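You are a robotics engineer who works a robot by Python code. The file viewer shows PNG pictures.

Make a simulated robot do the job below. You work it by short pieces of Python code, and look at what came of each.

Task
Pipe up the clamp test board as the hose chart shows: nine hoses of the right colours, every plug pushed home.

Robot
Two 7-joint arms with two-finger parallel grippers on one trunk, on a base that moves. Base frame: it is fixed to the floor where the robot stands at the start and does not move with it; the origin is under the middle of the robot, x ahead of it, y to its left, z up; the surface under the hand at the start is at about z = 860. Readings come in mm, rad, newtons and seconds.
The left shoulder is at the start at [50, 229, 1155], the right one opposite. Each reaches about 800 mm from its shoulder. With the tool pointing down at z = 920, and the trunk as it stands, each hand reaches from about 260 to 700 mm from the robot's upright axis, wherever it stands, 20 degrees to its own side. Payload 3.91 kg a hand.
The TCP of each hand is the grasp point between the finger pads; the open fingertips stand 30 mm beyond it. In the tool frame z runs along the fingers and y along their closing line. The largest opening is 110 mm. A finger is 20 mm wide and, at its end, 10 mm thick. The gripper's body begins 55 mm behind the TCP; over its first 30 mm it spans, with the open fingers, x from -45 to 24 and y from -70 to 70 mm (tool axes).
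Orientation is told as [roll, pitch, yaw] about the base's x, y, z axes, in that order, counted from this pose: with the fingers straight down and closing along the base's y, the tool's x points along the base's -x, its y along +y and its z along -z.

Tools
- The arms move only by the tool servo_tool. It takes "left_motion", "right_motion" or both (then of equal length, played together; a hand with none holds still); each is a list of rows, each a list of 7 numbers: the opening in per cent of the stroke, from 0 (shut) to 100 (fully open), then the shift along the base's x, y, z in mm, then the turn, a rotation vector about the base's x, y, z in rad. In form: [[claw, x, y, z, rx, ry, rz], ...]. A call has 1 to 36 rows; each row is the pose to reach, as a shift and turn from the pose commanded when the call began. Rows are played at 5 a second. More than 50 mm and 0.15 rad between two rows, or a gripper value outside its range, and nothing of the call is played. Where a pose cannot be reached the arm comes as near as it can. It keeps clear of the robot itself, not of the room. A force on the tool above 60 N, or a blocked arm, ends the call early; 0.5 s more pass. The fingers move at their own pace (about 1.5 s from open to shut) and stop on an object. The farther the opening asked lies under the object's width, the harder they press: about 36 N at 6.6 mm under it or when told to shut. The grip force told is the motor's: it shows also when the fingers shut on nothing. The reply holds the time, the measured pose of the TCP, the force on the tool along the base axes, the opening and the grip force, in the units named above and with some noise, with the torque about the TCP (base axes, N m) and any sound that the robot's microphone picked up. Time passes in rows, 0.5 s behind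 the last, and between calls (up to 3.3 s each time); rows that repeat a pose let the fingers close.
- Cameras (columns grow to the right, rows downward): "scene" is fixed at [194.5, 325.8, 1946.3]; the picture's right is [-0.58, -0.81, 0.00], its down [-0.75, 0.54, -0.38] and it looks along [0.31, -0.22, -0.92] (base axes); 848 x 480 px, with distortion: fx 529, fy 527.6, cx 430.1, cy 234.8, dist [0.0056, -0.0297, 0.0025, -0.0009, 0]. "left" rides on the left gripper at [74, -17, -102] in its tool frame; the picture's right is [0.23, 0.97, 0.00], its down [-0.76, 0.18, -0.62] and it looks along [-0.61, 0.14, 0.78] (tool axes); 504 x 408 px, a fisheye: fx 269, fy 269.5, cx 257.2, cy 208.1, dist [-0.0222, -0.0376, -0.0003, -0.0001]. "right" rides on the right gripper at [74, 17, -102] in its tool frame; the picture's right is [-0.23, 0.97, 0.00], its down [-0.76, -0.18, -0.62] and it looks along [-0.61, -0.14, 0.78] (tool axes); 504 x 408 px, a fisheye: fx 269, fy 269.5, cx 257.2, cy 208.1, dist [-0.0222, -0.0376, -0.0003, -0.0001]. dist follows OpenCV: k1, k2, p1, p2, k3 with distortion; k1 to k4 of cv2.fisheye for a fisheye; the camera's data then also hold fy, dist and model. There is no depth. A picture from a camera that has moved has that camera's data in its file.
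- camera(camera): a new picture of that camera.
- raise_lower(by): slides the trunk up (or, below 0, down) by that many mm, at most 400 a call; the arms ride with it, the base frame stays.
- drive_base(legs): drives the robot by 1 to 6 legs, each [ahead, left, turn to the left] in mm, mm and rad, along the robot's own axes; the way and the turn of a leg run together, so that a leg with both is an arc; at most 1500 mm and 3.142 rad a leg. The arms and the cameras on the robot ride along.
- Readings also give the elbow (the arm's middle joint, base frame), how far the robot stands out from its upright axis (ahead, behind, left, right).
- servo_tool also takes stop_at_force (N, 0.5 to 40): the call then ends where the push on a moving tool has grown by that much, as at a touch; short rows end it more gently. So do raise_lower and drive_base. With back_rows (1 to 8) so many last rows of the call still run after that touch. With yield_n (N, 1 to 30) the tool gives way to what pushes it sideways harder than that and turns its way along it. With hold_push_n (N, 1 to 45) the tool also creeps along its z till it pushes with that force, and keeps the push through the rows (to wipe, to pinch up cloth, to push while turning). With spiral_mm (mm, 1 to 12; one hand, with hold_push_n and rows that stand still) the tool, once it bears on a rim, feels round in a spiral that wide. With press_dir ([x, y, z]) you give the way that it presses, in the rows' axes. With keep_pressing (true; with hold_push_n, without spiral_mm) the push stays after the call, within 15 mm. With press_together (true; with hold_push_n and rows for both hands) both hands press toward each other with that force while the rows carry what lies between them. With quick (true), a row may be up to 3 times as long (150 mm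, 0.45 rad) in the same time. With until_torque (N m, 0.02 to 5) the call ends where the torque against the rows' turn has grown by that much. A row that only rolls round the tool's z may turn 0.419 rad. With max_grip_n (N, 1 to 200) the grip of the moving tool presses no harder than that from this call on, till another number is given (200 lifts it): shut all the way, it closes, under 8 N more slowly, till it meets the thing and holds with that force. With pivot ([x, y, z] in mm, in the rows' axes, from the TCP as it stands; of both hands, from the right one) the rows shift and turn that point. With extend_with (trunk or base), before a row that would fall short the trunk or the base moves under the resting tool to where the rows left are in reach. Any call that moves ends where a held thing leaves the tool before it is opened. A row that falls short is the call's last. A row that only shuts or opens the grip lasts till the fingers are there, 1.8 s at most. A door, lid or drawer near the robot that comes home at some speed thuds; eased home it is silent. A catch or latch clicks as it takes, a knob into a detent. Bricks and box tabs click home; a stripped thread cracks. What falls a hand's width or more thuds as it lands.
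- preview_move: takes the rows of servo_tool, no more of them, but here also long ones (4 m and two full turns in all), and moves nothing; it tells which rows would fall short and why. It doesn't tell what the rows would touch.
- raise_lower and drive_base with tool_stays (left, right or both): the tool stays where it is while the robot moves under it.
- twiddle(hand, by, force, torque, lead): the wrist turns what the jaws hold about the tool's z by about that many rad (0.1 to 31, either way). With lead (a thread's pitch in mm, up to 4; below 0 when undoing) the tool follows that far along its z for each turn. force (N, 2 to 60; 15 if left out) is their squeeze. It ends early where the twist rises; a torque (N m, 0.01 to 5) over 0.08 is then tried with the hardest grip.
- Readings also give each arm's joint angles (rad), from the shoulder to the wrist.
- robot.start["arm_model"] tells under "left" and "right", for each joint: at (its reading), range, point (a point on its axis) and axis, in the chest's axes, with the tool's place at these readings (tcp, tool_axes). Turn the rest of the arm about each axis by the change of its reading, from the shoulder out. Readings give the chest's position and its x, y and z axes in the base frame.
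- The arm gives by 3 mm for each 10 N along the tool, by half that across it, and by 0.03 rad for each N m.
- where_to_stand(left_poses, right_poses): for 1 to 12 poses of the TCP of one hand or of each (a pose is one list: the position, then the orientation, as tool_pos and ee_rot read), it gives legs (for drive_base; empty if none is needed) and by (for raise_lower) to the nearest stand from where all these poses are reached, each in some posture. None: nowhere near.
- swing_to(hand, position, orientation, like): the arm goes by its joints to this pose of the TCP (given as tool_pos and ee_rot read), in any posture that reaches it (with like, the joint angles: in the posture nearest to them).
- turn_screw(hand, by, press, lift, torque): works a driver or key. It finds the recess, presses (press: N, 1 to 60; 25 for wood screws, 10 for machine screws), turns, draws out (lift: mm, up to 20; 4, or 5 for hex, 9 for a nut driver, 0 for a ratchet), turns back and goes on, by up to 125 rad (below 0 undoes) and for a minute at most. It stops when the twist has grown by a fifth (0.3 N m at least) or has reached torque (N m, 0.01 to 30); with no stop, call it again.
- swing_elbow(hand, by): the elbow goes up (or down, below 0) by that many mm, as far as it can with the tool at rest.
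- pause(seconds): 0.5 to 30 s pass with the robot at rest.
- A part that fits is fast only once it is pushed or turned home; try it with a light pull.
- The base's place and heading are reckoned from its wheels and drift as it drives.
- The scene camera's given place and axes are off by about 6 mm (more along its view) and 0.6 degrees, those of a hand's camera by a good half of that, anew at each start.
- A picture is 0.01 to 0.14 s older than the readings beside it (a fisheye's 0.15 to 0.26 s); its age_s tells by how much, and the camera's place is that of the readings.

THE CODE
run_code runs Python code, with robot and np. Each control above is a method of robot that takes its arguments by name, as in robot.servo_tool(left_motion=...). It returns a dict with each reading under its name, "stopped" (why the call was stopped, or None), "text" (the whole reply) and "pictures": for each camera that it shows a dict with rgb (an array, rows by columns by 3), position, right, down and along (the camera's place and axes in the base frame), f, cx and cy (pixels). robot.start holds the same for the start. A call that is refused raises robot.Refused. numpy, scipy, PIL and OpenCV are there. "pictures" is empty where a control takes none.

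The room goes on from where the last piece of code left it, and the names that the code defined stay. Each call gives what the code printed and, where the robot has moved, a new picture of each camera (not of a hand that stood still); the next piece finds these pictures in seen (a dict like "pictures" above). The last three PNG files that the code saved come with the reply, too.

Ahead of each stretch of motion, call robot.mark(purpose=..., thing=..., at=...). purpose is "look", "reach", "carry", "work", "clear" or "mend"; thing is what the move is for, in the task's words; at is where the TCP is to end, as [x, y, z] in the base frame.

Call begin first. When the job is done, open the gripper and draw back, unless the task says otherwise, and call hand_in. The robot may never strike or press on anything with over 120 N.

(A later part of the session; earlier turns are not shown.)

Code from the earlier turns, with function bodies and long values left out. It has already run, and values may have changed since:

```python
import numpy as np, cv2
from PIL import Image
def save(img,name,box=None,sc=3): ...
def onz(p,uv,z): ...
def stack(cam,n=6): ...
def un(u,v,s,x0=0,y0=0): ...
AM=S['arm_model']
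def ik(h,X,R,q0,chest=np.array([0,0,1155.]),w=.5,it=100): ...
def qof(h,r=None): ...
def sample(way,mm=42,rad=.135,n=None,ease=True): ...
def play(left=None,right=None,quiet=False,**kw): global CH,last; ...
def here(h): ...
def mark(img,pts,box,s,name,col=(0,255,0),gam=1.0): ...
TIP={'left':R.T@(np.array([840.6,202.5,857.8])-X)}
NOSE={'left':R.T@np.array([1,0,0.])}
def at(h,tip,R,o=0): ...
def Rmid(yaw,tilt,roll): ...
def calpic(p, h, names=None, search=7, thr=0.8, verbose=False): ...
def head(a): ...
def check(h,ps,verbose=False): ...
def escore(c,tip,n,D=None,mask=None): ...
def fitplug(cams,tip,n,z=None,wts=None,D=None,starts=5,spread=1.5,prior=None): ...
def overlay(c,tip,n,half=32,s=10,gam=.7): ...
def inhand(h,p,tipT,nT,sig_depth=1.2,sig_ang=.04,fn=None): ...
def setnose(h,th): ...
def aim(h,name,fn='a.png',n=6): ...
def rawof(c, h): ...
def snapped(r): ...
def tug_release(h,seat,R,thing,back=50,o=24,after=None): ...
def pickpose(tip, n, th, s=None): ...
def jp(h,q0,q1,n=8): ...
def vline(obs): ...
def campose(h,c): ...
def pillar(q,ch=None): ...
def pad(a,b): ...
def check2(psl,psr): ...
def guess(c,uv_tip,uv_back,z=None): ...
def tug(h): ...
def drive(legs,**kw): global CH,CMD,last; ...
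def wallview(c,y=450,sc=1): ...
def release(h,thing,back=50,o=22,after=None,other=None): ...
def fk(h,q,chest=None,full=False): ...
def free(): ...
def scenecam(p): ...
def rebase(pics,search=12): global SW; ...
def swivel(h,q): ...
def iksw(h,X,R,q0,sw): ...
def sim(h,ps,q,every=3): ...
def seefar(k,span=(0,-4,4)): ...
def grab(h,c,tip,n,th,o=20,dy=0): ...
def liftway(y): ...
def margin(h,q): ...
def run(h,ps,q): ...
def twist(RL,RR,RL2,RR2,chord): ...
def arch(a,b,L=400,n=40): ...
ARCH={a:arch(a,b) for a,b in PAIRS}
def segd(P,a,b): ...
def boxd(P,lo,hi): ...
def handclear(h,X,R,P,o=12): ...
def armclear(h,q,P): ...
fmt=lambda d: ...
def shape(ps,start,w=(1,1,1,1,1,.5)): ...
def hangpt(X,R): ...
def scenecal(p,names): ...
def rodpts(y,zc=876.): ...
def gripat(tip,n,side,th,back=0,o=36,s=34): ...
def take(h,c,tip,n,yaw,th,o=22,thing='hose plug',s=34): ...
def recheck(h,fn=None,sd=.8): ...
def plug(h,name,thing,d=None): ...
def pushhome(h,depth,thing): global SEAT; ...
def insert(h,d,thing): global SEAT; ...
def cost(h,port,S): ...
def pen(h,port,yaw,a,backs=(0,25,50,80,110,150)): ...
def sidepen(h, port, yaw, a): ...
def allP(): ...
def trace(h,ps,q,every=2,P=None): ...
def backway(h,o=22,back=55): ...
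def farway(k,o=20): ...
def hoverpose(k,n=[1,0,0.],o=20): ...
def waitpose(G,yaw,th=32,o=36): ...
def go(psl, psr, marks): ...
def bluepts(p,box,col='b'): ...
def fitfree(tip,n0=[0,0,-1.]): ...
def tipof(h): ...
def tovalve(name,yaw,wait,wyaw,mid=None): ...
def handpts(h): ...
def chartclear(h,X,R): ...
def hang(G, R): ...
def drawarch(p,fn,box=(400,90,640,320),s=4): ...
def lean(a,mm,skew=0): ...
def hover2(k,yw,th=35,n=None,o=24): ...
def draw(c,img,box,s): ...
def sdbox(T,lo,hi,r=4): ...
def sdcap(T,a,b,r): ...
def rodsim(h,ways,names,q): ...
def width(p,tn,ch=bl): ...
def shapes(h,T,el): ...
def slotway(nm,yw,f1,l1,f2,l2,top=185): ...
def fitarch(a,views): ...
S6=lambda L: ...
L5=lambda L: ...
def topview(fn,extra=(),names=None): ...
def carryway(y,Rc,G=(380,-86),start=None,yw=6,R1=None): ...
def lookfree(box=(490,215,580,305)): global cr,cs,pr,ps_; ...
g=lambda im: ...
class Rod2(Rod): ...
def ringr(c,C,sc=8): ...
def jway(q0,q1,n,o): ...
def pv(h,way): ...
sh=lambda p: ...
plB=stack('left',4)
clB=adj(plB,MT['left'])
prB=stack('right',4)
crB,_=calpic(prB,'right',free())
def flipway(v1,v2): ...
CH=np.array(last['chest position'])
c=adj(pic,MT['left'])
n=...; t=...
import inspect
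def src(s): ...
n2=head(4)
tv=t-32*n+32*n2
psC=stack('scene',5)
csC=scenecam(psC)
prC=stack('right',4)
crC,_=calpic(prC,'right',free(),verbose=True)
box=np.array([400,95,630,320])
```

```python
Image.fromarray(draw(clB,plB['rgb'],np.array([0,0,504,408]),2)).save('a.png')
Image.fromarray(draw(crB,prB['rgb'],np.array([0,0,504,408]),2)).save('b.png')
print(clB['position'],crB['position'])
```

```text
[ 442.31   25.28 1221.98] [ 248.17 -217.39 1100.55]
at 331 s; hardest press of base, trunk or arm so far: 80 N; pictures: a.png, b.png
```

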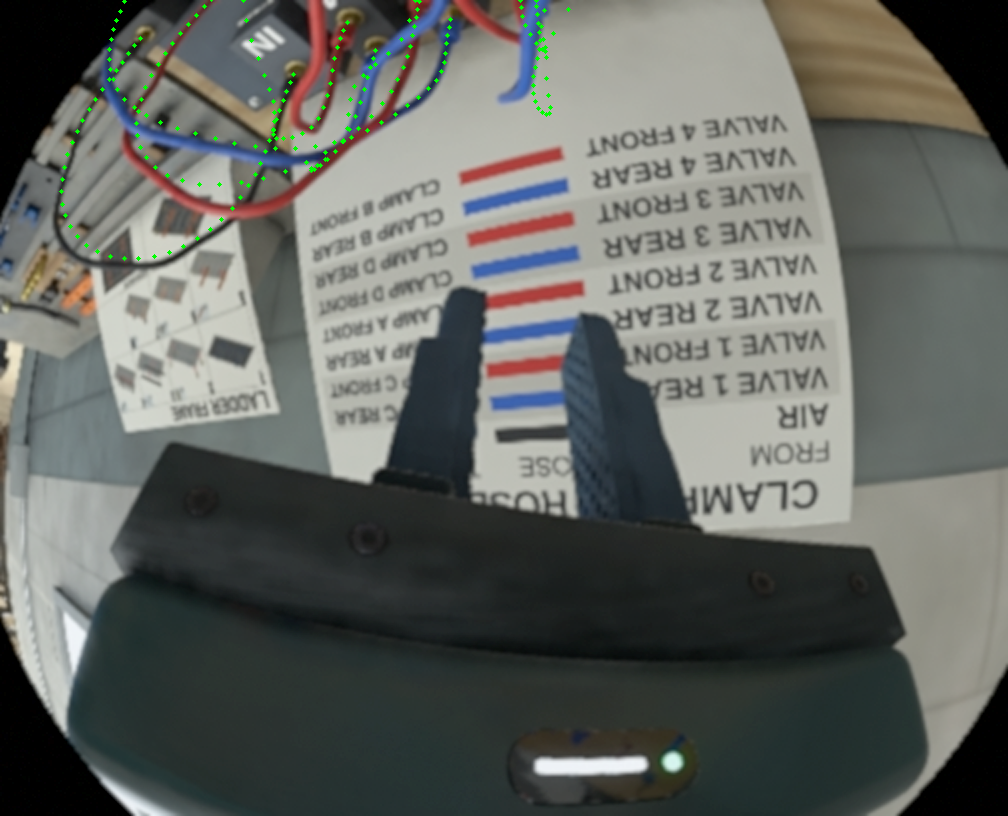

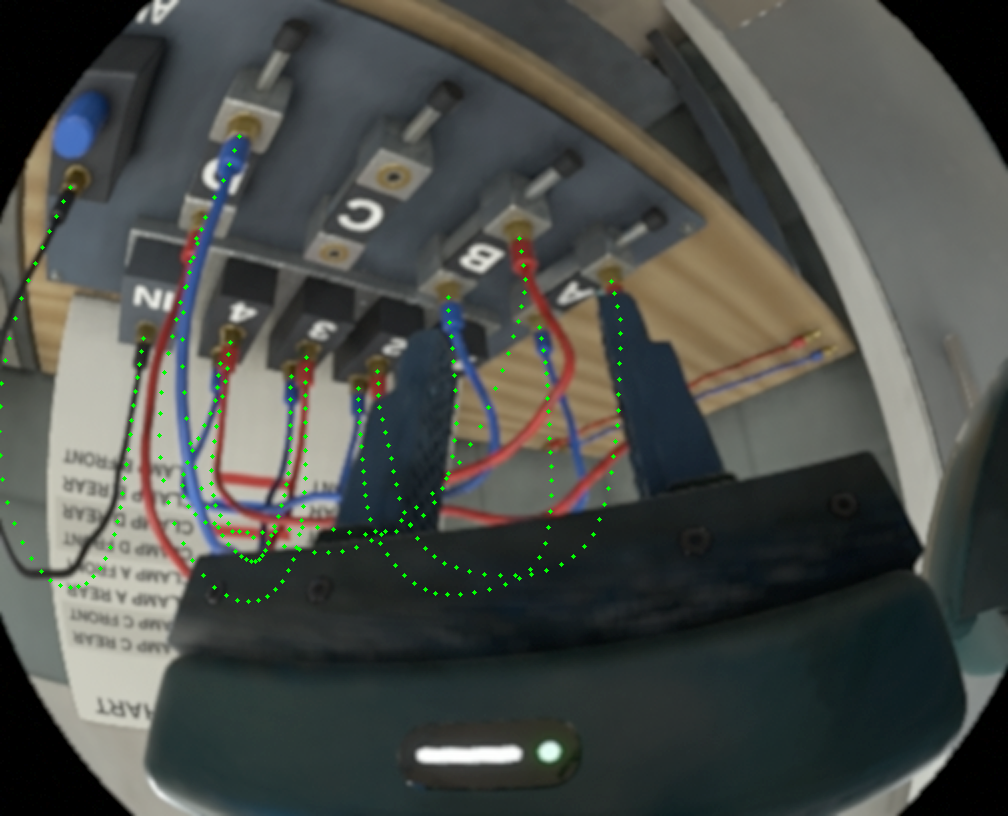

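```python
S5=lambda L:np.array([un(u,v,5,400,95) for u,v in L]);H2=lambda L:np.array([un(u,v,2) for u,v in L])
ARCH0={k:v.copy() for k,v in ARCH.items()}
ARCH['4F']=fitarch('4F',[(csC,S5([(525,280),(540,240),(560,270),(545,315),(525,380),(535,470),(528,550),(515,615),(530,680),(555,730),(565,770)]),.6),
  (crB,H2([(545,315),(568,355),(555,405),(510,450),(455,478),(320,520),(250,515),(222,480),(220,420)]),1.5),
  (clB,H2([(316,10),(318,60),(298,100),(300,128),(322,110),(340,50)]),1.5)])
ARCH['2F']=fitarch('2F',[(csC,S5([(300,440),(290,380),(345,405),(400,450),(455,530),(478,600),(480,690),(465,770),(420,830),(385,865)]),.6),
  (crB,H2([(622,445),(590,480),(555,515),(505,520),(450,512)]),1.5),
  (clB,H2([(462,5),(490,30),(520,40)]),1.5)])
ARCH['4R']=fitarch('4R',[(csC,S5([(478,250),(495,195),(530,155),(532,180),(500,220),(470,300),(455,360),(410,415),(400,490),(410,570),(432,630)]),.6),
  (crB,H2([(470,370),(492,420),(490,460),(450,492),(330,497),(240,508),(195,490),(212,430)]),1.5),
  (clB,H2([(437,5),(400,42),(370,75),(360,120)]),1.5)])
ARCH['2R']=fitarch('2R',[(csC,S5([(262,360),(280,310),(303,298),(316,340),(332,430),(325,500),(310,580),(300,670),(285,730)]),.6),
  (crB,H2([(565,400),(578,460),(582,500),(350,440),(343,490)]),1.5),
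  (clB,H2([(528,10),(525,60),(518,92),(503,98)]),1.5)])
ARCH['3F']=fitarch('3F',[(csC,S5([(420,340),(445,275),(500,228),(560,198),(620,190),(690,205),(760,245),(800,285),(785,340),(760,400)]),.6),
  (crB,H2([(165,330),(147,420),(150,500),(185,570),(303,440),(290,505)]),1.5),
  (clB,H2([(180,30),(140,95),(127,145),(160,185),(230,212),(290,195),(345,150),(395,100),(412,40)]),1.5)])
Image.fromarray(draw(csC,psC['rgb'],box,5)).save('b.png')
Image.fromarray(draw(crB,prB['rgb'],np.array([0,0,504,408]),2)).save('c.png')
topview('a.png')
```

```text
4F cost 15.4 [[589.0, -163.0, 978.0], [584.0, -161.0, 1018.0], [558.0, -144.0, 1042.0], [536.0, -110.0, 1045.0], [504.0, -86.0, 1044.0], [474.0, -62.0, 1034.0], [446.0, -36.0, 1021.0], [413.0, -32.0, 999.0], [408.0, -36.0, 961.0]]
2F cost 20.5 [[598.0, -44.0, 976.0], [591.0, -40.0, 1014.0], [558.0, -43.0, 1036.0], [518.0, -43.0, 1041.0], [481.0, -32.0, 1052.0], [447.0, -13.0, 1054.0], [421.0, 7.0, 1032.0], [414.0, 29.0, 1000.0], [418.0, 42.0, 962.0]]
4R cost 24.1 [[625.0, -169.0, 976.0], [621.0, -180.0, 1014.0], [598.0, -159.0, 1035.0], [586.0, -121.0, 1026.0], [558.0, -91.0, 1026.0], [542.0, -54.0, 1030.0], [510.0, -29.0, 1027.0], [484.0, -21.0, 999.0], [482.0, -33.0, 961.0]]
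2R cost 13.0 [[627.0, -52.0, 976.0], [622.0, -58.0, 1015.0], [597.0, -51.0, 1045.0], [567.0, -29.0, 1060.0], [533.0, -10.0, 1063.0], [507.0, 22.0, 1063.0], [482.0, 43.0, 1040.0], [478.0, 50.0, 1001.0], [484.0, 49.0, 962.0]]
3F cost 12.0 [[587.0, -103.0, 979.0], [590.0, -110.0, 1019.0], [582.0, -124.0, 1056.0], [566.0, -147.0, 1086.0], [538.0, -174.0, 1093.0], [510.0, -197.0, 1076.0], [493.0, -215.0, 1044.0], [491.0, -215.0, 1003.0], [489.0, -213.0, 963.0]]
at 331 s; hardest press of base, trunk or arm so far: 80 N; pictures: b.png, c.png, a.png
```

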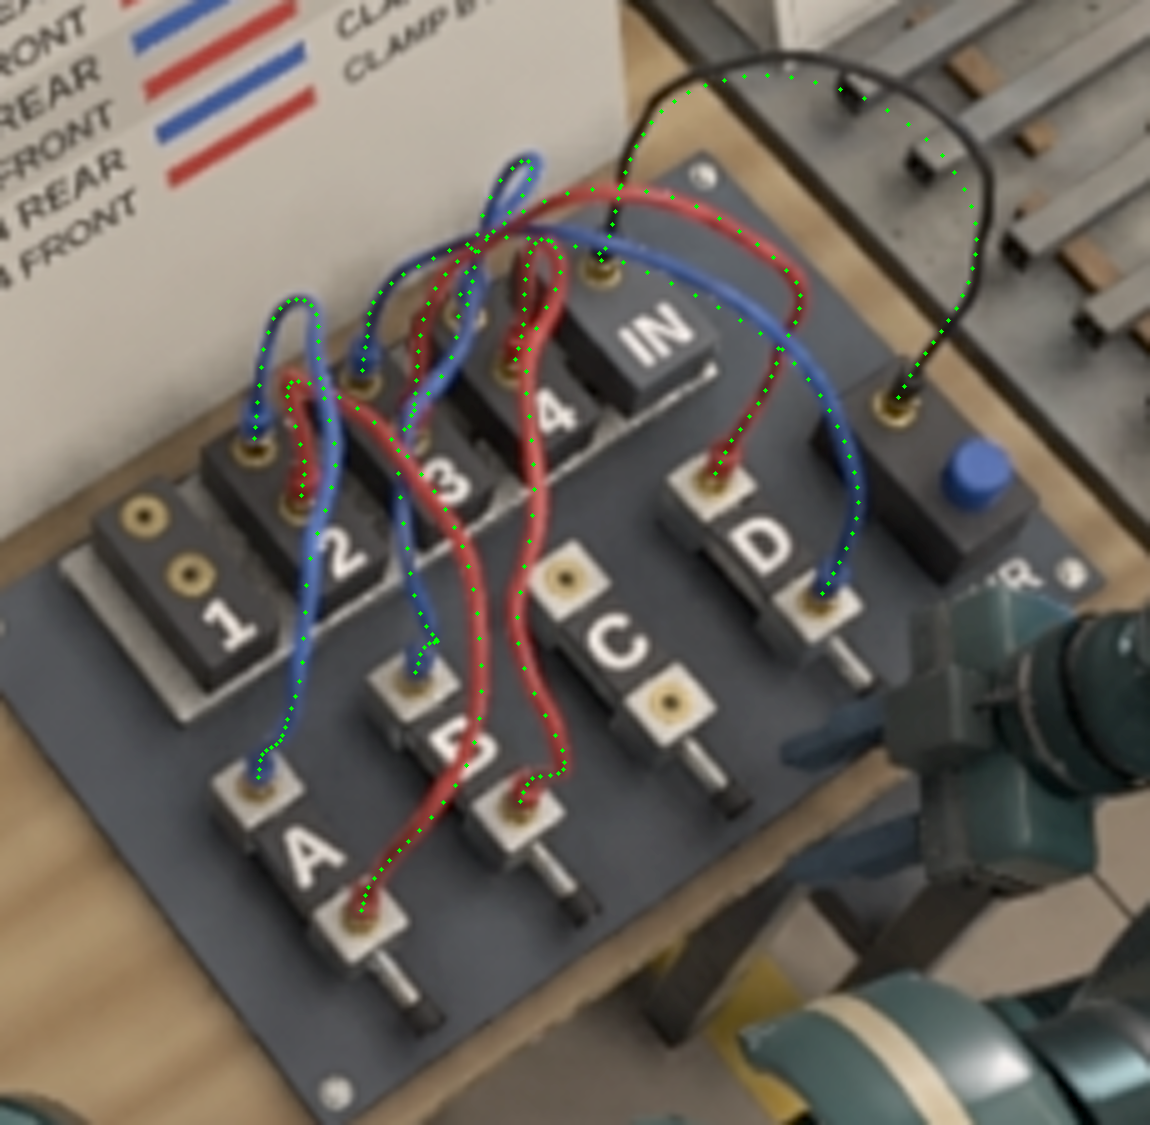

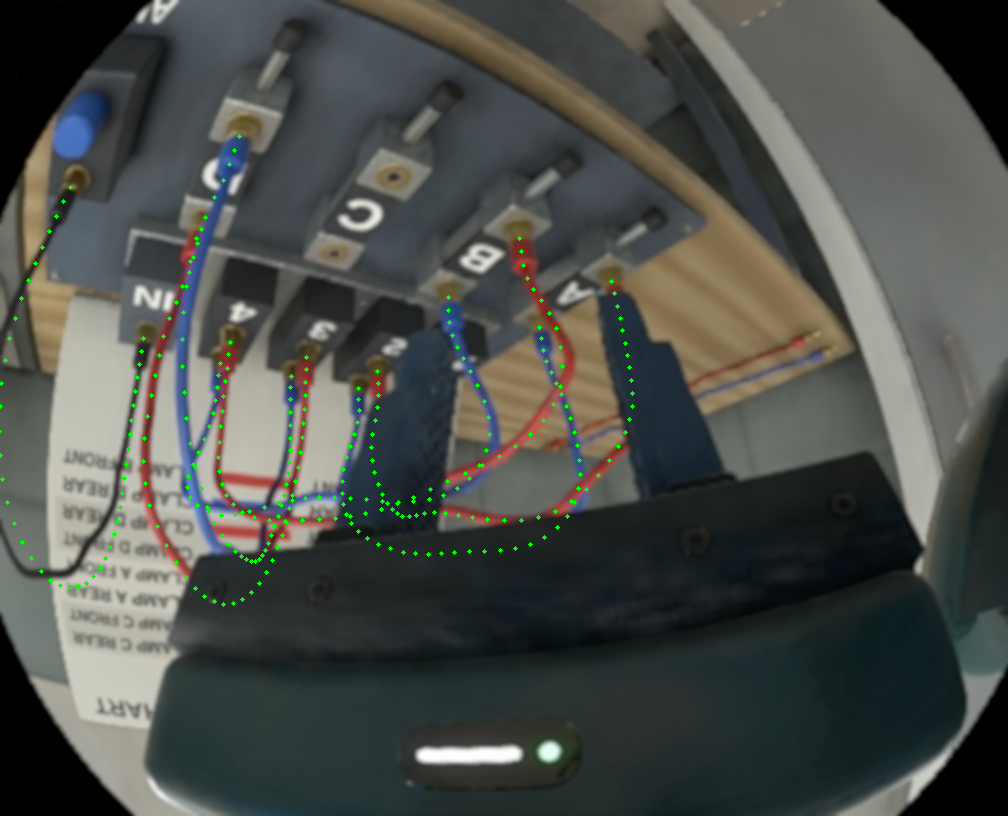

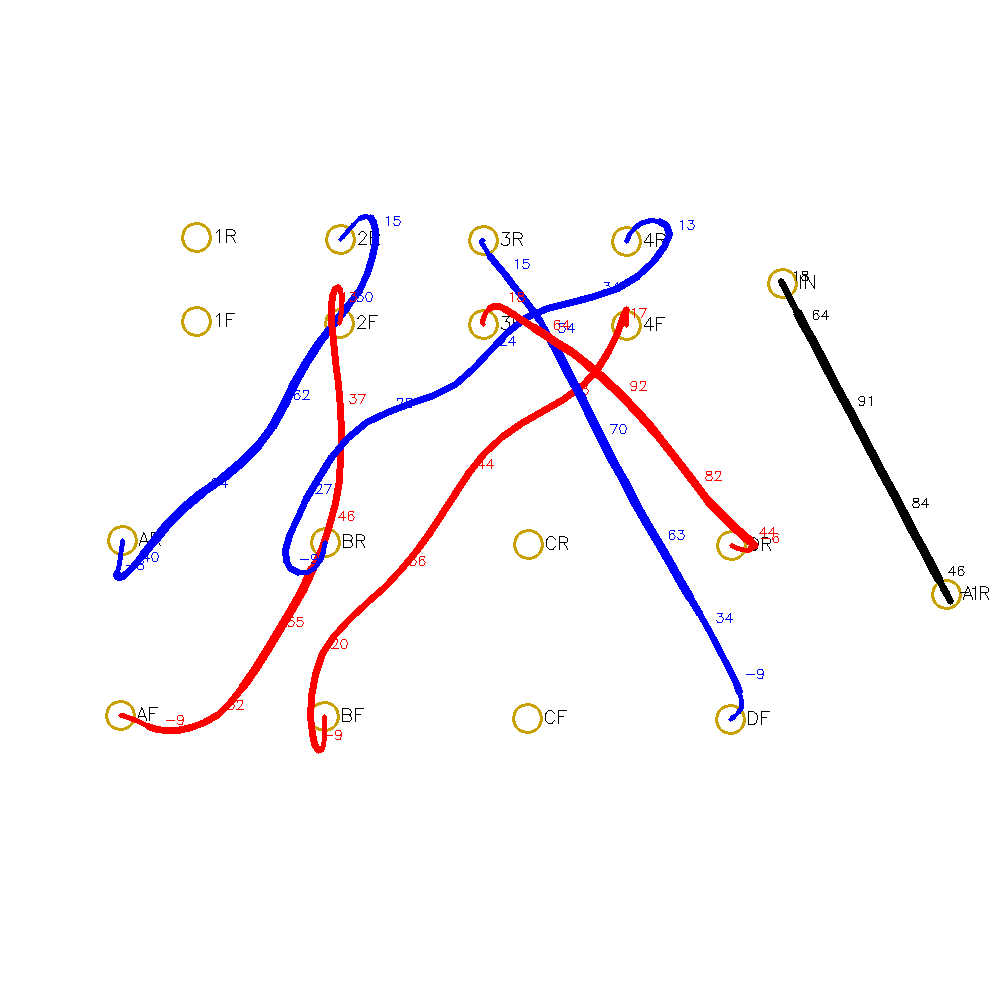

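```python
print('near plugs',onz(csC,[(305,429),(339,406)],856.))
print(np.array(AM['left']['range']).T)
Rc=Rmid(-36,56,-75)
s=here('left');up=(s[0]+[-6,0,35],s[1],0)
def wayA(Rc,y=410):
    return [s,up,at('left',[785,y,1010],Rmid(4,58,-160)),at('left',[700,y-15,1150],Rmid(-4,62,-135)),hang([465,y-45,885],Rmid(-18,62,-108)),hang([385,235,895],Rmid(-32,60,-88)),hang([340,130,905],Rmid(-38,58,-80))]
w=wayA(Rc)
for X,R,o in w: 
    tl=-R@NOSE['left'];print(X.round(),(X+R@TIP['left']).round(),'tail',tl.round(2),'G',hangpt(X,R).round())
ps=shape(sample(w,mm=47,rad=.14,ease=False),w[0]);print(len(ps))
q=trace('left',ps,qof('left'))
check('left',ps)
w2=[w[-1],hang([330,50,915],Rc),hang([330,-30,915],Rc),hang([345,-75,905],Rc),hang([370,-84,851],Rc)]
ps2=shape(sample(w2,mm=35,rad=.14,ease=False),w2[0]);print(len(ps2))
q=trace('left',ps2,q)
for X,R,o in w2: print(X.round(),(X+R@TIP['left']).round(),'tail',(-R@NOSE['left']).round(2))
```

```text
near plugs [[373.57 487.73 856.  ]
 [371.19 411.74 856.  ]]
[[-1.15 -0.4  -2.57  0.03 -2.86 -2.01 -3.  ]
 [ 2.97  2.57  2.57  2.51  2.86  2.01  3.  ]]
[790. 431. 874.] [839. 435. 856.] tail [-1.   -0.07  0.  ] G [694. 404. 451.]
[784. 431. 909.] [833. 435. 891.] tail [-1.   -0.07  0.  ] G [688. 404. 486.]
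[ 735.  402. 1026.] [ 785.  410. 1010.] tail [-0.96 -0.26 -0.02] G [649. 352. 605.]
[ 649.  389. 1166.] [ 700.  395. 1150.] tail [-0.94 -0.34  0.03] G [568. 326. 747.]
[ 554.  428. 1295.] [ 603.  426. 1274.] tail [-0.94 -0.27  0.23] G [465. 365. 885.]
[ 488.  286. 1296.] [ 533.  274. 1270.] tail [-0.9  -0.12  0.43] G [385. 235. 895.]
[ 447.  174. 1303.] [ 488.  159. 1273.] tail [-0.85 -0.05  0.52] G [340. 130. 905.]
22
  0 [788. 431. 882.] [ 1.19  1.2  -0.97  0.47 -1.31  0.72 -0.68] e0 m0.43 dq0.04 el [ 380.  258. 1002.] up 120
  2 [776. 425. 922.] [ 1.19  1.33 -1.    0.7  -1.38  0.73 -0.42] e0 m0.66 dq0.16 el [ 350.  281. 1016.] up 139
  4 [749. 412. 991.] [ 1.27  1.48 -0.99  0.95 -1.49  0.82 -0.06] e0 m0.91 dq0.17 el [ 313.  302. 1036.] up 156
  6 [ 707.  398. 1072.] [ 1.37  1.58 -0.89  1.12 -1.56  1.    0.25] e0 m0.98 dq0.14 el [ 282.  313. 1049.] up 167
  8 [ 660.  395. 1150.] [ 1.53  1.57 -0.72  1.12 -1.64  1.29  0.42] e0 m0.72 dq0.17 el [ 283.  313. 1054.] up 167
  10 [ 610.  405. 1224.] [ 1.96  1.38 -0.61  0.93 -1.92  1.69  0.48] e0 m0.32 dq0.25 el [ 323.  294. 1081.] up 156
  12 [ 561.  398. 1273.] [ 2.33  1.23 -0.63  0.75 -2.13  1.95  0.57] e0 m0.06 dq0.15 el [ 331.  278. 1129.] up 155
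  14 [ 518.  353. 1294.] [ 2.66  1.32 -1.15  0.91 -1.72  2.01  0.94] e0 m0.00 dq0.35 el [ 299.  294. 1127.] up 165
  16 [ 483.  273. 1298.] [ 2.81  1.41 -1.38  1.25 -1.4   2.01  1.38] e0 m0.00 dq0.22 el [ 285.  305. 1106.] up 168
  18 [ 459.  210. 1300.] [ 2.8   1.42 -1.37  1.46 -1.25  1.98  1.68] e0 m0.03 dq0.12 el [ 284.  306. 1102.] up 168
  20 [ 448.  178. 1302.] [ 2.8   1.41 -1.37  1.54 -1.19  1.95  1.81] e0 m0.05 dq0.05 el [ 285.  305. 1105.] up 168
  21 [ 447.  174. 1303.] [ 2.8   1.41 -1.37  1.55 -1.18  1.95  1.83] e0 m0.06 dq0.02 el [ 285.  305. 1106.] up 168
left 22 rows; err 0.0 pillar 51 elbow z min 1002 end q [ 2.8   1.41 -1.37  1.55 -1.18  1.95  1.83] el [ 285.  305. 1106.] | every row is in reach
13
  0 [ 445.  168. 1303.] [ 2.8   1.4  -1.37  1.56 -1.18  1.95  1.85] e0 m0.06 dq0.03 el [ 286.  304. 1108.] up 168
  2 [ 440.  139. 1306.] [ 2.8   1.37 -1.37  1.63 -1.16  1.91  1.98] e0 m0.09 dq0.07 el [ 288.  301. 1117.] up 167
  4 [ 436.   85. 1309.] [ 2.79  1.3  -1.38  1.73 -1.14  1.84  2.17] e0 m0.17 dq0.10 el [ 294.  293. 1136.] up 167
  6 [ 441.   24. 1303.] [ 2.75  1.22 -1.41  1.83 -1.15  1.73  2.34] e0 m0.22 dq0.07 el [ 304.  280. 1157.] up 165
  8 [ 455.  -16. 1279.] [ 2.7   1.2  -1.44  1.94 -1.19  1.61  2.42] e0 m0.27 dq0.05 el [ 313.  275. 1160.] up 162
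  10 [ 468.  -32. 1257.] [ 2.65  1.21 -1.47  2.01 -1.23  1.54  2.46] e0 m0.32 dq0.03 el [ 318.  275. 1153.] up 161
  12 [ 473.  -33. 1246.] [ 2.63  1.23 -1.48  2.04 -1.24  1.51  2.46] e0 m0.33 dq0.01 el [ 318.  278. 1147.] fing 153
[ 447.  174. 1303.] [ 488.  159. 1273.] tail [-0.85 -0.05  0.52]
[ 433.  101. 1310.] [ 474.   88. 1278.] tail [-0.81 -0.1   0.58]
[ 433.   21. 1310.] [ 474.    8. 1278.] tail [-0.81 -0.1   0.58]
[ 448.  -24. 1300.] [ 489.  -37. 1268.] tail [-0.81 -0.1   0.58]
[ 473.  -33. 1246.] [ 514.  -46. 1214.] tail [-0.81 -0.1   0.58]
at 331 s; hardest press of base, trunk or arm so far: 80 N; pictures: scene
```

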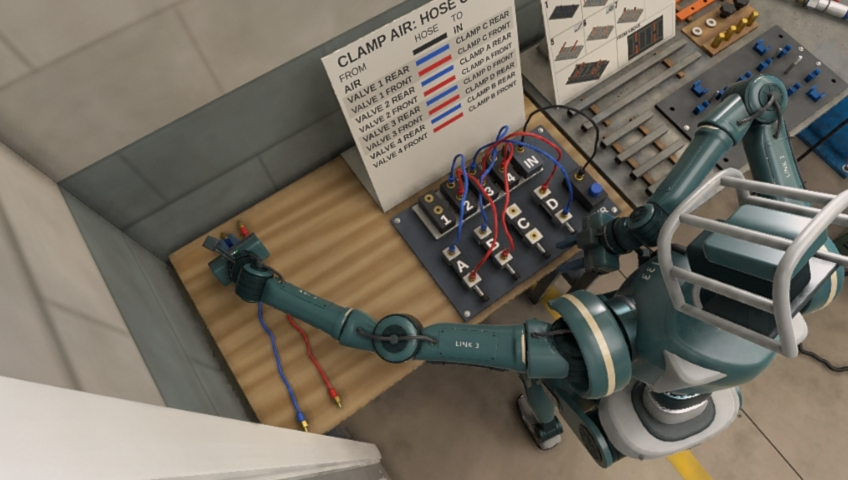

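```python
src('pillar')
def wayA(Rc):
    return [s,up,at('left',[785,420,1010],Rmid(6,59,-160)),at('left',[705,415,1150],Rmid(2,66,-132)),hang([480,375,872],Rmid(-4,69,-105)),hang([400,240,885],Rmid(-24,66,-88)),hang([340,130,900],Rmid(-36,60,-80))]
w=wayA(Rc)
for X,R,o in w: 
    tl=-R@NOSE['left'];print(X.round(),(X+R@TIP['left']).round(),'tail',tl.round(2),'G',hangpt(X,R).round())
ps=shape(sample(w,mm=47,rad=.14,ease=False),w[0]);print(len(ps))
q=qof('left')
for i,(X,R,o) in enumerate(ps):
    q,e=ik('left',X,R,q,CH);pts=fk('left',q,CH,True)[2];print(i,X.round(),q,'el',pts[3].round(),'wr',pts[5].round(),'pil %.0f'%pillar(q),'G',hangpt(X,R).round())
check('left',ps)
```

```text
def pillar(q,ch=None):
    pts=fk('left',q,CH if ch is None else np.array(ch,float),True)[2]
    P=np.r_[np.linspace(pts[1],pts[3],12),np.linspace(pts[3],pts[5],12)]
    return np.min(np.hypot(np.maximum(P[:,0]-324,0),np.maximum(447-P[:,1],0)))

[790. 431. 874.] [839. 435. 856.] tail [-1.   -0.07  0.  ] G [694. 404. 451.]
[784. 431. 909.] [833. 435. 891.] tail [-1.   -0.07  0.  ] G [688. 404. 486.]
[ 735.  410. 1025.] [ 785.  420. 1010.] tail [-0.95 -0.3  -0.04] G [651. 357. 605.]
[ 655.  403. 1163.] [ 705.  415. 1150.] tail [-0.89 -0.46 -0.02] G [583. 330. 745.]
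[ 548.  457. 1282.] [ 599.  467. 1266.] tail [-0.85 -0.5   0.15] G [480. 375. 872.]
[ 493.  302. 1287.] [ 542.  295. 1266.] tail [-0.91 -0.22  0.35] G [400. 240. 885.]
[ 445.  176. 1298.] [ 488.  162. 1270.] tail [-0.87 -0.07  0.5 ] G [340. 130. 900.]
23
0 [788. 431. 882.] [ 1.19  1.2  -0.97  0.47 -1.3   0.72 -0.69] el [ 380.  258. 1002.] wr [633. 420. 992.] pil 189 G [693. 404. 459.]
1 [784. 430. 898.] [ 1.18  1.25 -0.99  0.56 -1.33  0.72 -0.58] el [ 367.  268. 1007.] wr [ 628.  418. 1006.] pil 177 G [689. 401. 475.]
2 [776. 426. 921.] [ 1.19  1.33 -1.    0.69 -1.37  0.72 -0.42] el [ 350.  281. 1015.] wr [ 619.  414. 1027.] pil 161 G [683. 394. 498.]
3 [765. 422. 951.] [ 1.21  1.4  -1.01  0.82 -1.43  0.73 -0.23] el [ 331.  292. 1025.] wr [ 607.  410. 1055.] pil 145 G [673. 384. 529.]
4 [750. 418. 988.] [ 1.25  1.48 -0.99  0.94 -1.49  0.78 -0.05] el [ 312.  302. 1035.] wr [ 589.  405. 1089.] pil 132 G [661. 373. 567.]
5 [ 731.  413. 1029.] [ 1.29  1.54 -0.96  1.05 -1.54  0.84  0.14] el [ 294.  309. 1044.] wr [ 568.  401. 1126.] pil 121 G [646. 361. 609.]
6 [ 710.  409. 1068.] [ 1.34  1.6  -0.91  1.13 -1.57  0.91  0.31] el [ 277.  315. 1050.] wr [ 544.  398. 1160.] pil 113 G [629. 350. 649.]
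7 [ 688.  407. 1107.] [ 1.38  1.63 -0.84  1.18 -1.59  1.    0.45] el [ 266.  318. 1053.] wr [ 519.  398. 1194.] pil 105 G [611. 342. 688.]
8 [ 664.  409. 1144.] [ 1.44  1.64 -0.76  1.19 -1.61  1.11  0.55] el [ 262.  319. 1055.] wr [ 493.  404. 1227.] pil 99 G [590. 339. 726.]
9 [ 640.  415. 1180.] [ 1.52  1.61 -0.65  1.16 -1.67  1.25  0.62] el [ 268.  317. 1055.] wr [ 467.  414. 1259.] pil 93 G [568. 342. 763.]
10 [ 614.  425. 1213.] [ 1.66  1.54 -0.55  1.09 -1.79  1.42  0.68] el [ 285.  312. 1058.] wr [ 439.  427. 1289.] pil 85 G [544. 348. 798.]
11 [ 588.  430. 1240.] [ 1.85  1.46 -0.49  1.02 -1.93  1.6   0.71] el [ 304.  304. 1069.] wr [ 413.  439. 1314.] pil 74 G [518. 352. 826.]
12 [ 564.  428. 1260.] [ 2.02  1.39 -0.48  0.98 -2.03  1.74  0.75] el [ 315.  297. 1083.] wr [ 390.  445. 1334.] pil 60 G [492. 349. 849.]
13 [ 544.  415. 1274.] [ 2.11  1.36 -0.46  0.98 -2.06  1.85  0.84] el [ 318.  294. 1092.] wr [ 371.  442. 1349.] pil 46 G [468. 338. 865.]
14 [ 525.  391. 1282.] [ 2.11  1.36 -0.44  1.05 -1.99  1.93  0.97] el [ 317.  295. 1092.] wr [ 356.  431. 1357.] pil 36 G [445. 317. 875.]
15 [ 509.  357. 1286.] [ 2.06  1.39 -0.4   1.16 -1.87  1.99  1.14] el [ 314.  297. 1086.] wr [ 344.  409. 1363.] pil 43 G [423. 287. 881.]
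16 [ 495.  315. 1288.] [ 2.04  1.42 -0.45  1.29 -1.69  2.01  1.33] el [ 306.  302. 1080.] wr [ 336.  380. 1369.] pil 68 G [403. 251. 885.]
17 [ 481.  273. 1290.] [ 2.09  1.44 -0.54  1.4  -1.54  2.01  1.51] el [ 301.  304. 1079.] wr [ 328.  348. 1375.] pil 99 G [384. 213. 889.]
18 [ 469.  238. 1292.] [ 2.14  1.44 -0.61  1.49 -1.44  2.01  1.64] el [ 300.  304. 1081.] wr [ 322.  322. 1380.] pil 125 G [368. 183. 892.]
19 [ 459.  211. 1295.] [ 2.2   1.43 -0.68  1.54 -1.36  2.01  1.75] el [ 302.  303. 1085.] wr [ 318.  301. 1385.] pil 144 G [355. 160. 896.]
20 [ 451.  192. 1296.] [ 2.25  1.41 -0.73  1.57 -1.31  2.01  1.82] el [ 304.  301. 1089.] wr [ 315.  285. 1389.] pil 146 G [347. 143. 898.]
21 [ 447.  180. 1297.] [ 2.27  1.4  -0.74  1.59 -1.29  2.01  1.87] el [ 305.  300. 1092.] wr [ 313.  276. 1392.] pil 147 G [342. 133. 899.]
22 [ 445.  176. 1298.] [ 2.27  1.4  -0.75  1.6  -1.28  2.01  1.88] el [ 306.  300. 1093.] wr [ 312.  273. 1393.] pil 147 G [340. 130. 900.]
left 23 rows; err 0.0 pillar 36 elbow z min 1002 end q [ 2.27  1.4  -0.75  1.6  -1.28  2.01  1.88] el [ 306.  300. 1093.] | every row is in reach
at 331 s; hardest press of base, trunk or arm so far: 80 N; pictures: scene
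```

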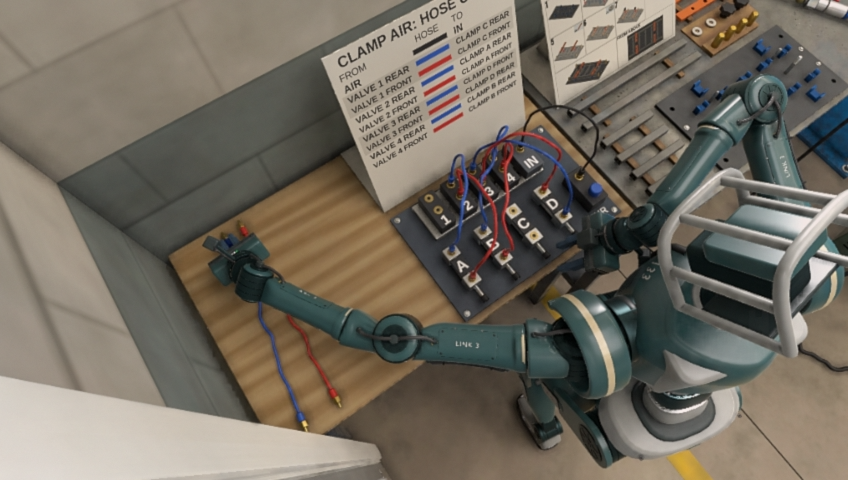

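```python
def wayA(s,y=412):
    up=(s[0]+[-6,0,35],s[1],0)
    return [s,up,at('left',[790,y,1010],Rmid(5,58,-160)),at('left',[722,385,1150],Rmid(2,64,-135)),at('left',[648,362,1256],Rmid(-4,68,-112)),hang([425,235,880],Rmid(-18,68,-92)),hang([345,130,900],Rmid(-32,63,-80))]
w=wayA(s)
for X,R,o in w: 
    tl=-R@NOSE['left'];print(X.round(),(X+R@TIP['left']).round(),'tail',tl.round(2),'G',hangpt(X,R).round())
ps=shape(sample(w,mm=45,rad=.14,ease=False),w[0]);print(len(ps))
q=qof('left')
for i,(X,R,o) in enumerate(ps):
    q,e=ik('left',X,R,q,CH);pts=fk('left',q,CH,True)[2]
    if i>7: print(i,X.round(),q,'el',pts[3].round(),'wr',pts[5].round(),'pil %.0f'%pillar(q),'G',hangpt(X,R).round())
check('left',ps)
```

```text
[790. 431. 874.] [839. 435. 856.] tail [-1.   -0.07  0.  ] G [694. 404. 451.]
[784. 431. 909.] [833. 435. 891.] tail [-1.   -0.07  0.  ] G [688. 404. 486.]
[ 740.  403. 1026.] [ 790.  412. 1010.] tail [-0.96 -0.28 -0.02] G [655. 352. 605.]
[ 672.  373. 1164.] [ 722.  385. 1150.] tail [-0.9  -0.44 -0.01] G [599. 303. 745.]
[ 598.  353. 1271.] [ 648.  362. 1256.] tail [-0.88 -0.47  0.11] G [527. 274. 858.]
[ 511.  304. 1284.] [ 561.  302. 1265.] tail [-0.91 -0.31  0.29] G [425. 235. 880.]
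[ 448.  182. 1298.] [ 493.  170. 1273.] tail [-0.88 -0.12  0.46] G [345. 130. 900.]
21
8 [ 682.  379. 1144.] [ 1.49  1.58 -0.79  1.23 -1.7   1.14  0.6 ] el [ 279.  314. 1052.] wr [ 514.  374. 1231.] pil 118 G [606. 311. 724.]
9 [ 661.  371. 1181.] [ 1.57  1.56 -0.71  1.25 -1.74  1.26  0.72] el [ 283.  313. 1054.] wr [ 490.  371. 1265.] pil 118 G [587. 300. 763.]
10 [ 637.  364. 1214.] [ 1.65  1.54 -0.64  1.27 -1.77  1.39  0.83] el [ 289.  311. 1057.] wr [ 465.  369. 1294.] pil 118 G [564. 289. 798.]
11 [ 610.  354. 1240.] [ 1.73  1.51 -0.59  1.28 -1.79  1.52  0.94] el [ 294.  309. 1060.] wr [ 437.  368. 1318.] pil 116 G [536. 278. 827.]
12 [ 580.  340. 1261.] [ 1.81  1.49 -0.54  1.31 -1.77  1.64  1.06] el [ 297.  307. 1064.] wr [ 408.  365. 1337.] pil 111 G [504. 265. 850.]
13 [ 550.  322. 1275.] [ 1.86  1.48 -0.5   1.35 -1.74  1.75  1.2 ] el [ 298.  307. 1067.] wr [ 380.  359. 1351.] pil 105 G [470. 248. 867.]
14 [ 521.  297. 1283.] [ 1.9   1.48 -0.47  1.41 -1.67  1.85  1.35] el [ 297.  307. 1069.] wr [ 355.  347. 1361.] pil 105 G [436. 227. 878.]
15 [ 495.  266. 1288.] [ 1.93  1.47 -0.44  1.48 -1.58  1.92  1.51] el [ 298.  306. 1070.] wr [ 334.  330. 1368.] pil 118 G [404. 201. 885.]
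16 [ 475.  239. 1292.] [ 1.95  1.45 -0.43  1.54 -1.5   1.97  1.66] el [ 302.  304. 1073.] wr [ 320.  312. 1373.] pil 135 G [379. 178. 891.]
17 [ 461.  215. 1295.] [ 1.98  1.42 -0.42  1.59 -1.45  2.    1.77] el [ 308.  301. 1078.] wr [ 311.  296. 1378.] pil 146 G [362. 158. 895.]
18 [ 453.  197. 1297.] [ 2.03  1.41 -0.47  1.62 -1.4   2.01  1.85] el [ 310.  300. 1082.] wr [ 307.  283. 1382.] pil 147 G [352. 143. 898.]
19 [ 449.  186. 1298.] [ 2.05  1.4  -0.49  1.64 -1.37  2.01  1.9 ] el [ 312.  298. 1084.] wr [ 305.  275. 1384.] pil 149 G [346. 133. 900.]
20 [ 448.  182. 1298.] [ 2.06  1.39 -0.49  1.65 -1.36  2.01  1.92] el [ 313.  298. 1085.] wr [ 304.  272. 1384.] pil 149 G [345. 130. 900.]
left 21 rows; err 0.0 pillar 105 elbow z min 1002 end q [ 2.06  1.39 -0.49  1.65 -1.36  2.01  1.92] el [ 313.  298. 1085.] | every row is in reach
at 331 s; hardest press of base, trunk or arm so far: 80 N; pictures: scene
```

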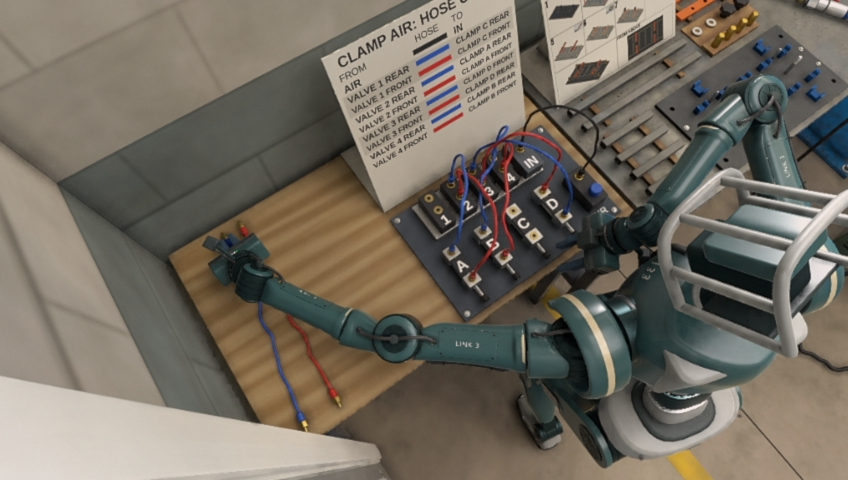

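```python
robot.mark(purpose='carry',thing='blue hose (V1 rear to clamp C rear)',at=list(map(float,ps[-1][0])))
r=play(left=ps)
fr=[robot.camera(camera='right')['pictures']['right'] for i in range(4)]
fs=[robot.camera(camera='scene')['pictures']['scene'] for i in range(2)]
save(np.vstack([np.hstack([f['rgb'][100:290,290:504] for f in fr[i:i+2]]) for i in (0,2)]),'a.png',None,2.5)
save(np.hstack([f['rgb'][180:420,330:560] for f in fs]),'b.png',None,3)
```

```text
t 335.5 stopped: None
left [ 447.5  181.1 1299.2] F [-0.1, 0.2, 0.1] T [0.06, -0.01, 0.01] w 11.9 g 35.9 q [ 2.17  1.38 -0.6   1.62 -1.37  2.01  1.92] el [ 313.  297. 1087.]
  >> left joints allow a turn about the tool's z of: [4.887, -1.047]
  >> hardest press of base, trunk or arm so far: 80 N
  >> stops so far: 1
at 337 s; hardest press of base, trunk or arm so far: 80 N; pictures: scene, left, a.png, b.png
```

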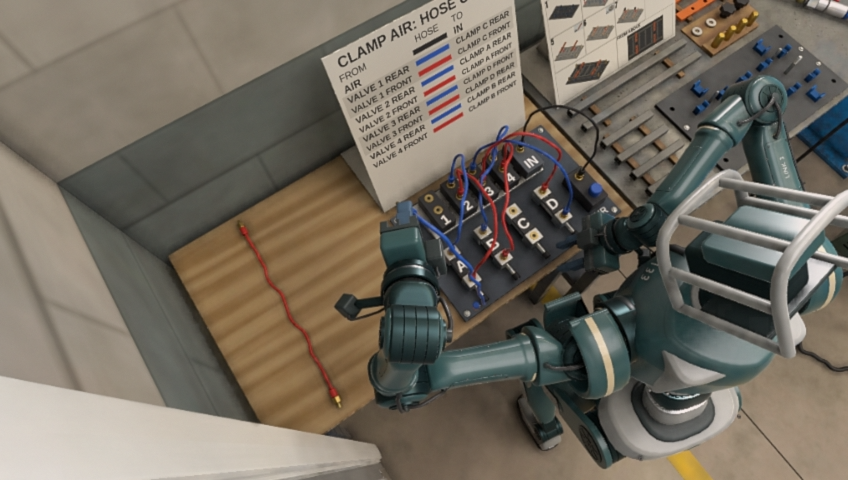

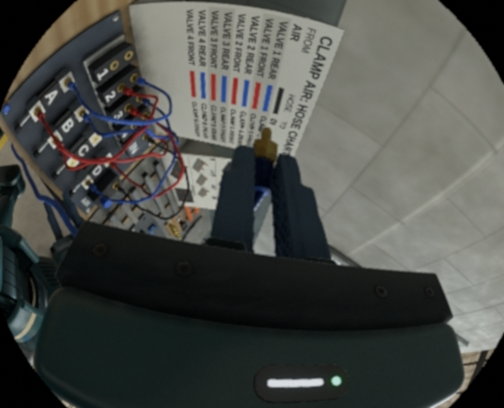

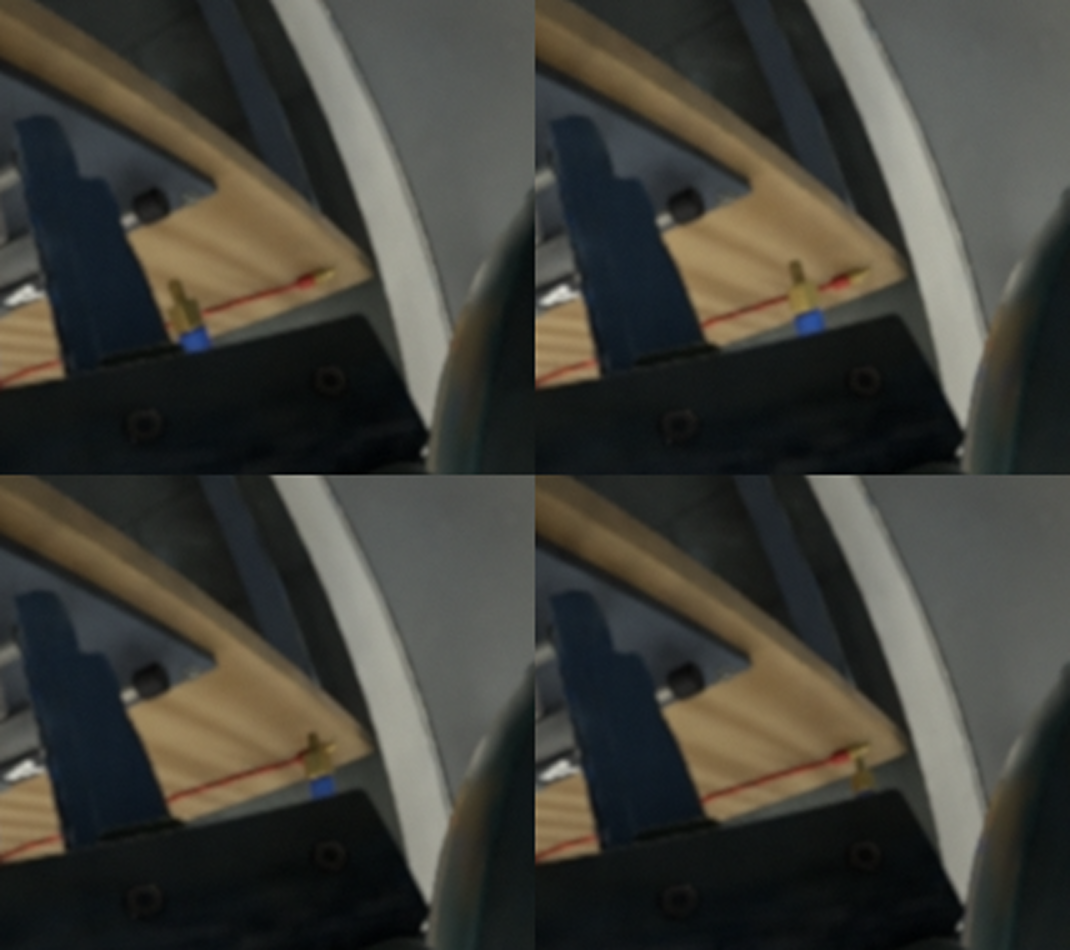

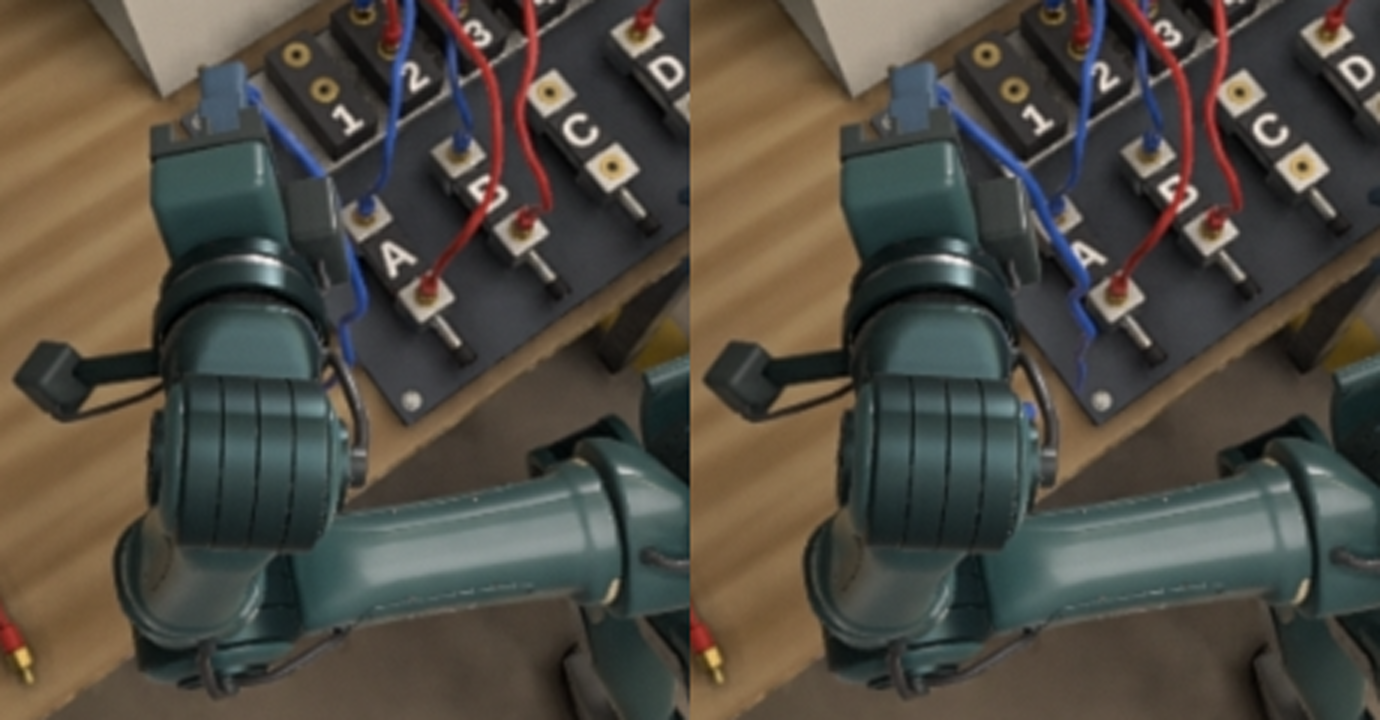

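```python
fs=[robot.camera(camera='scene') for i in range(12)]
print([f['clock'] if 'clock' in f else None for f in fs])
fs=[f['pictures']['scene'] for f in fs]
save(np.vstack([np.hstack([f['rgb'][230:350,420:540] for f in fs[i:i+4]]) for i in (0,4,8)]),'b.png',None,3)
fr=[robot.camera(camera='right')['pictures']['right'] for i in range(6)]
save(np.vstack([np.hstack([f['rgb'][120:280,290:470] for f in fr[i:i+3]]) for i in (0,3)]),'a.png',None,2.5)
```

```text
[None, None, None, None, None, None, None, None, None, None, None, None]
at 344 s; hardest press of base, trunk or arm so far: 80 N; pictures: b.png, a.png
```

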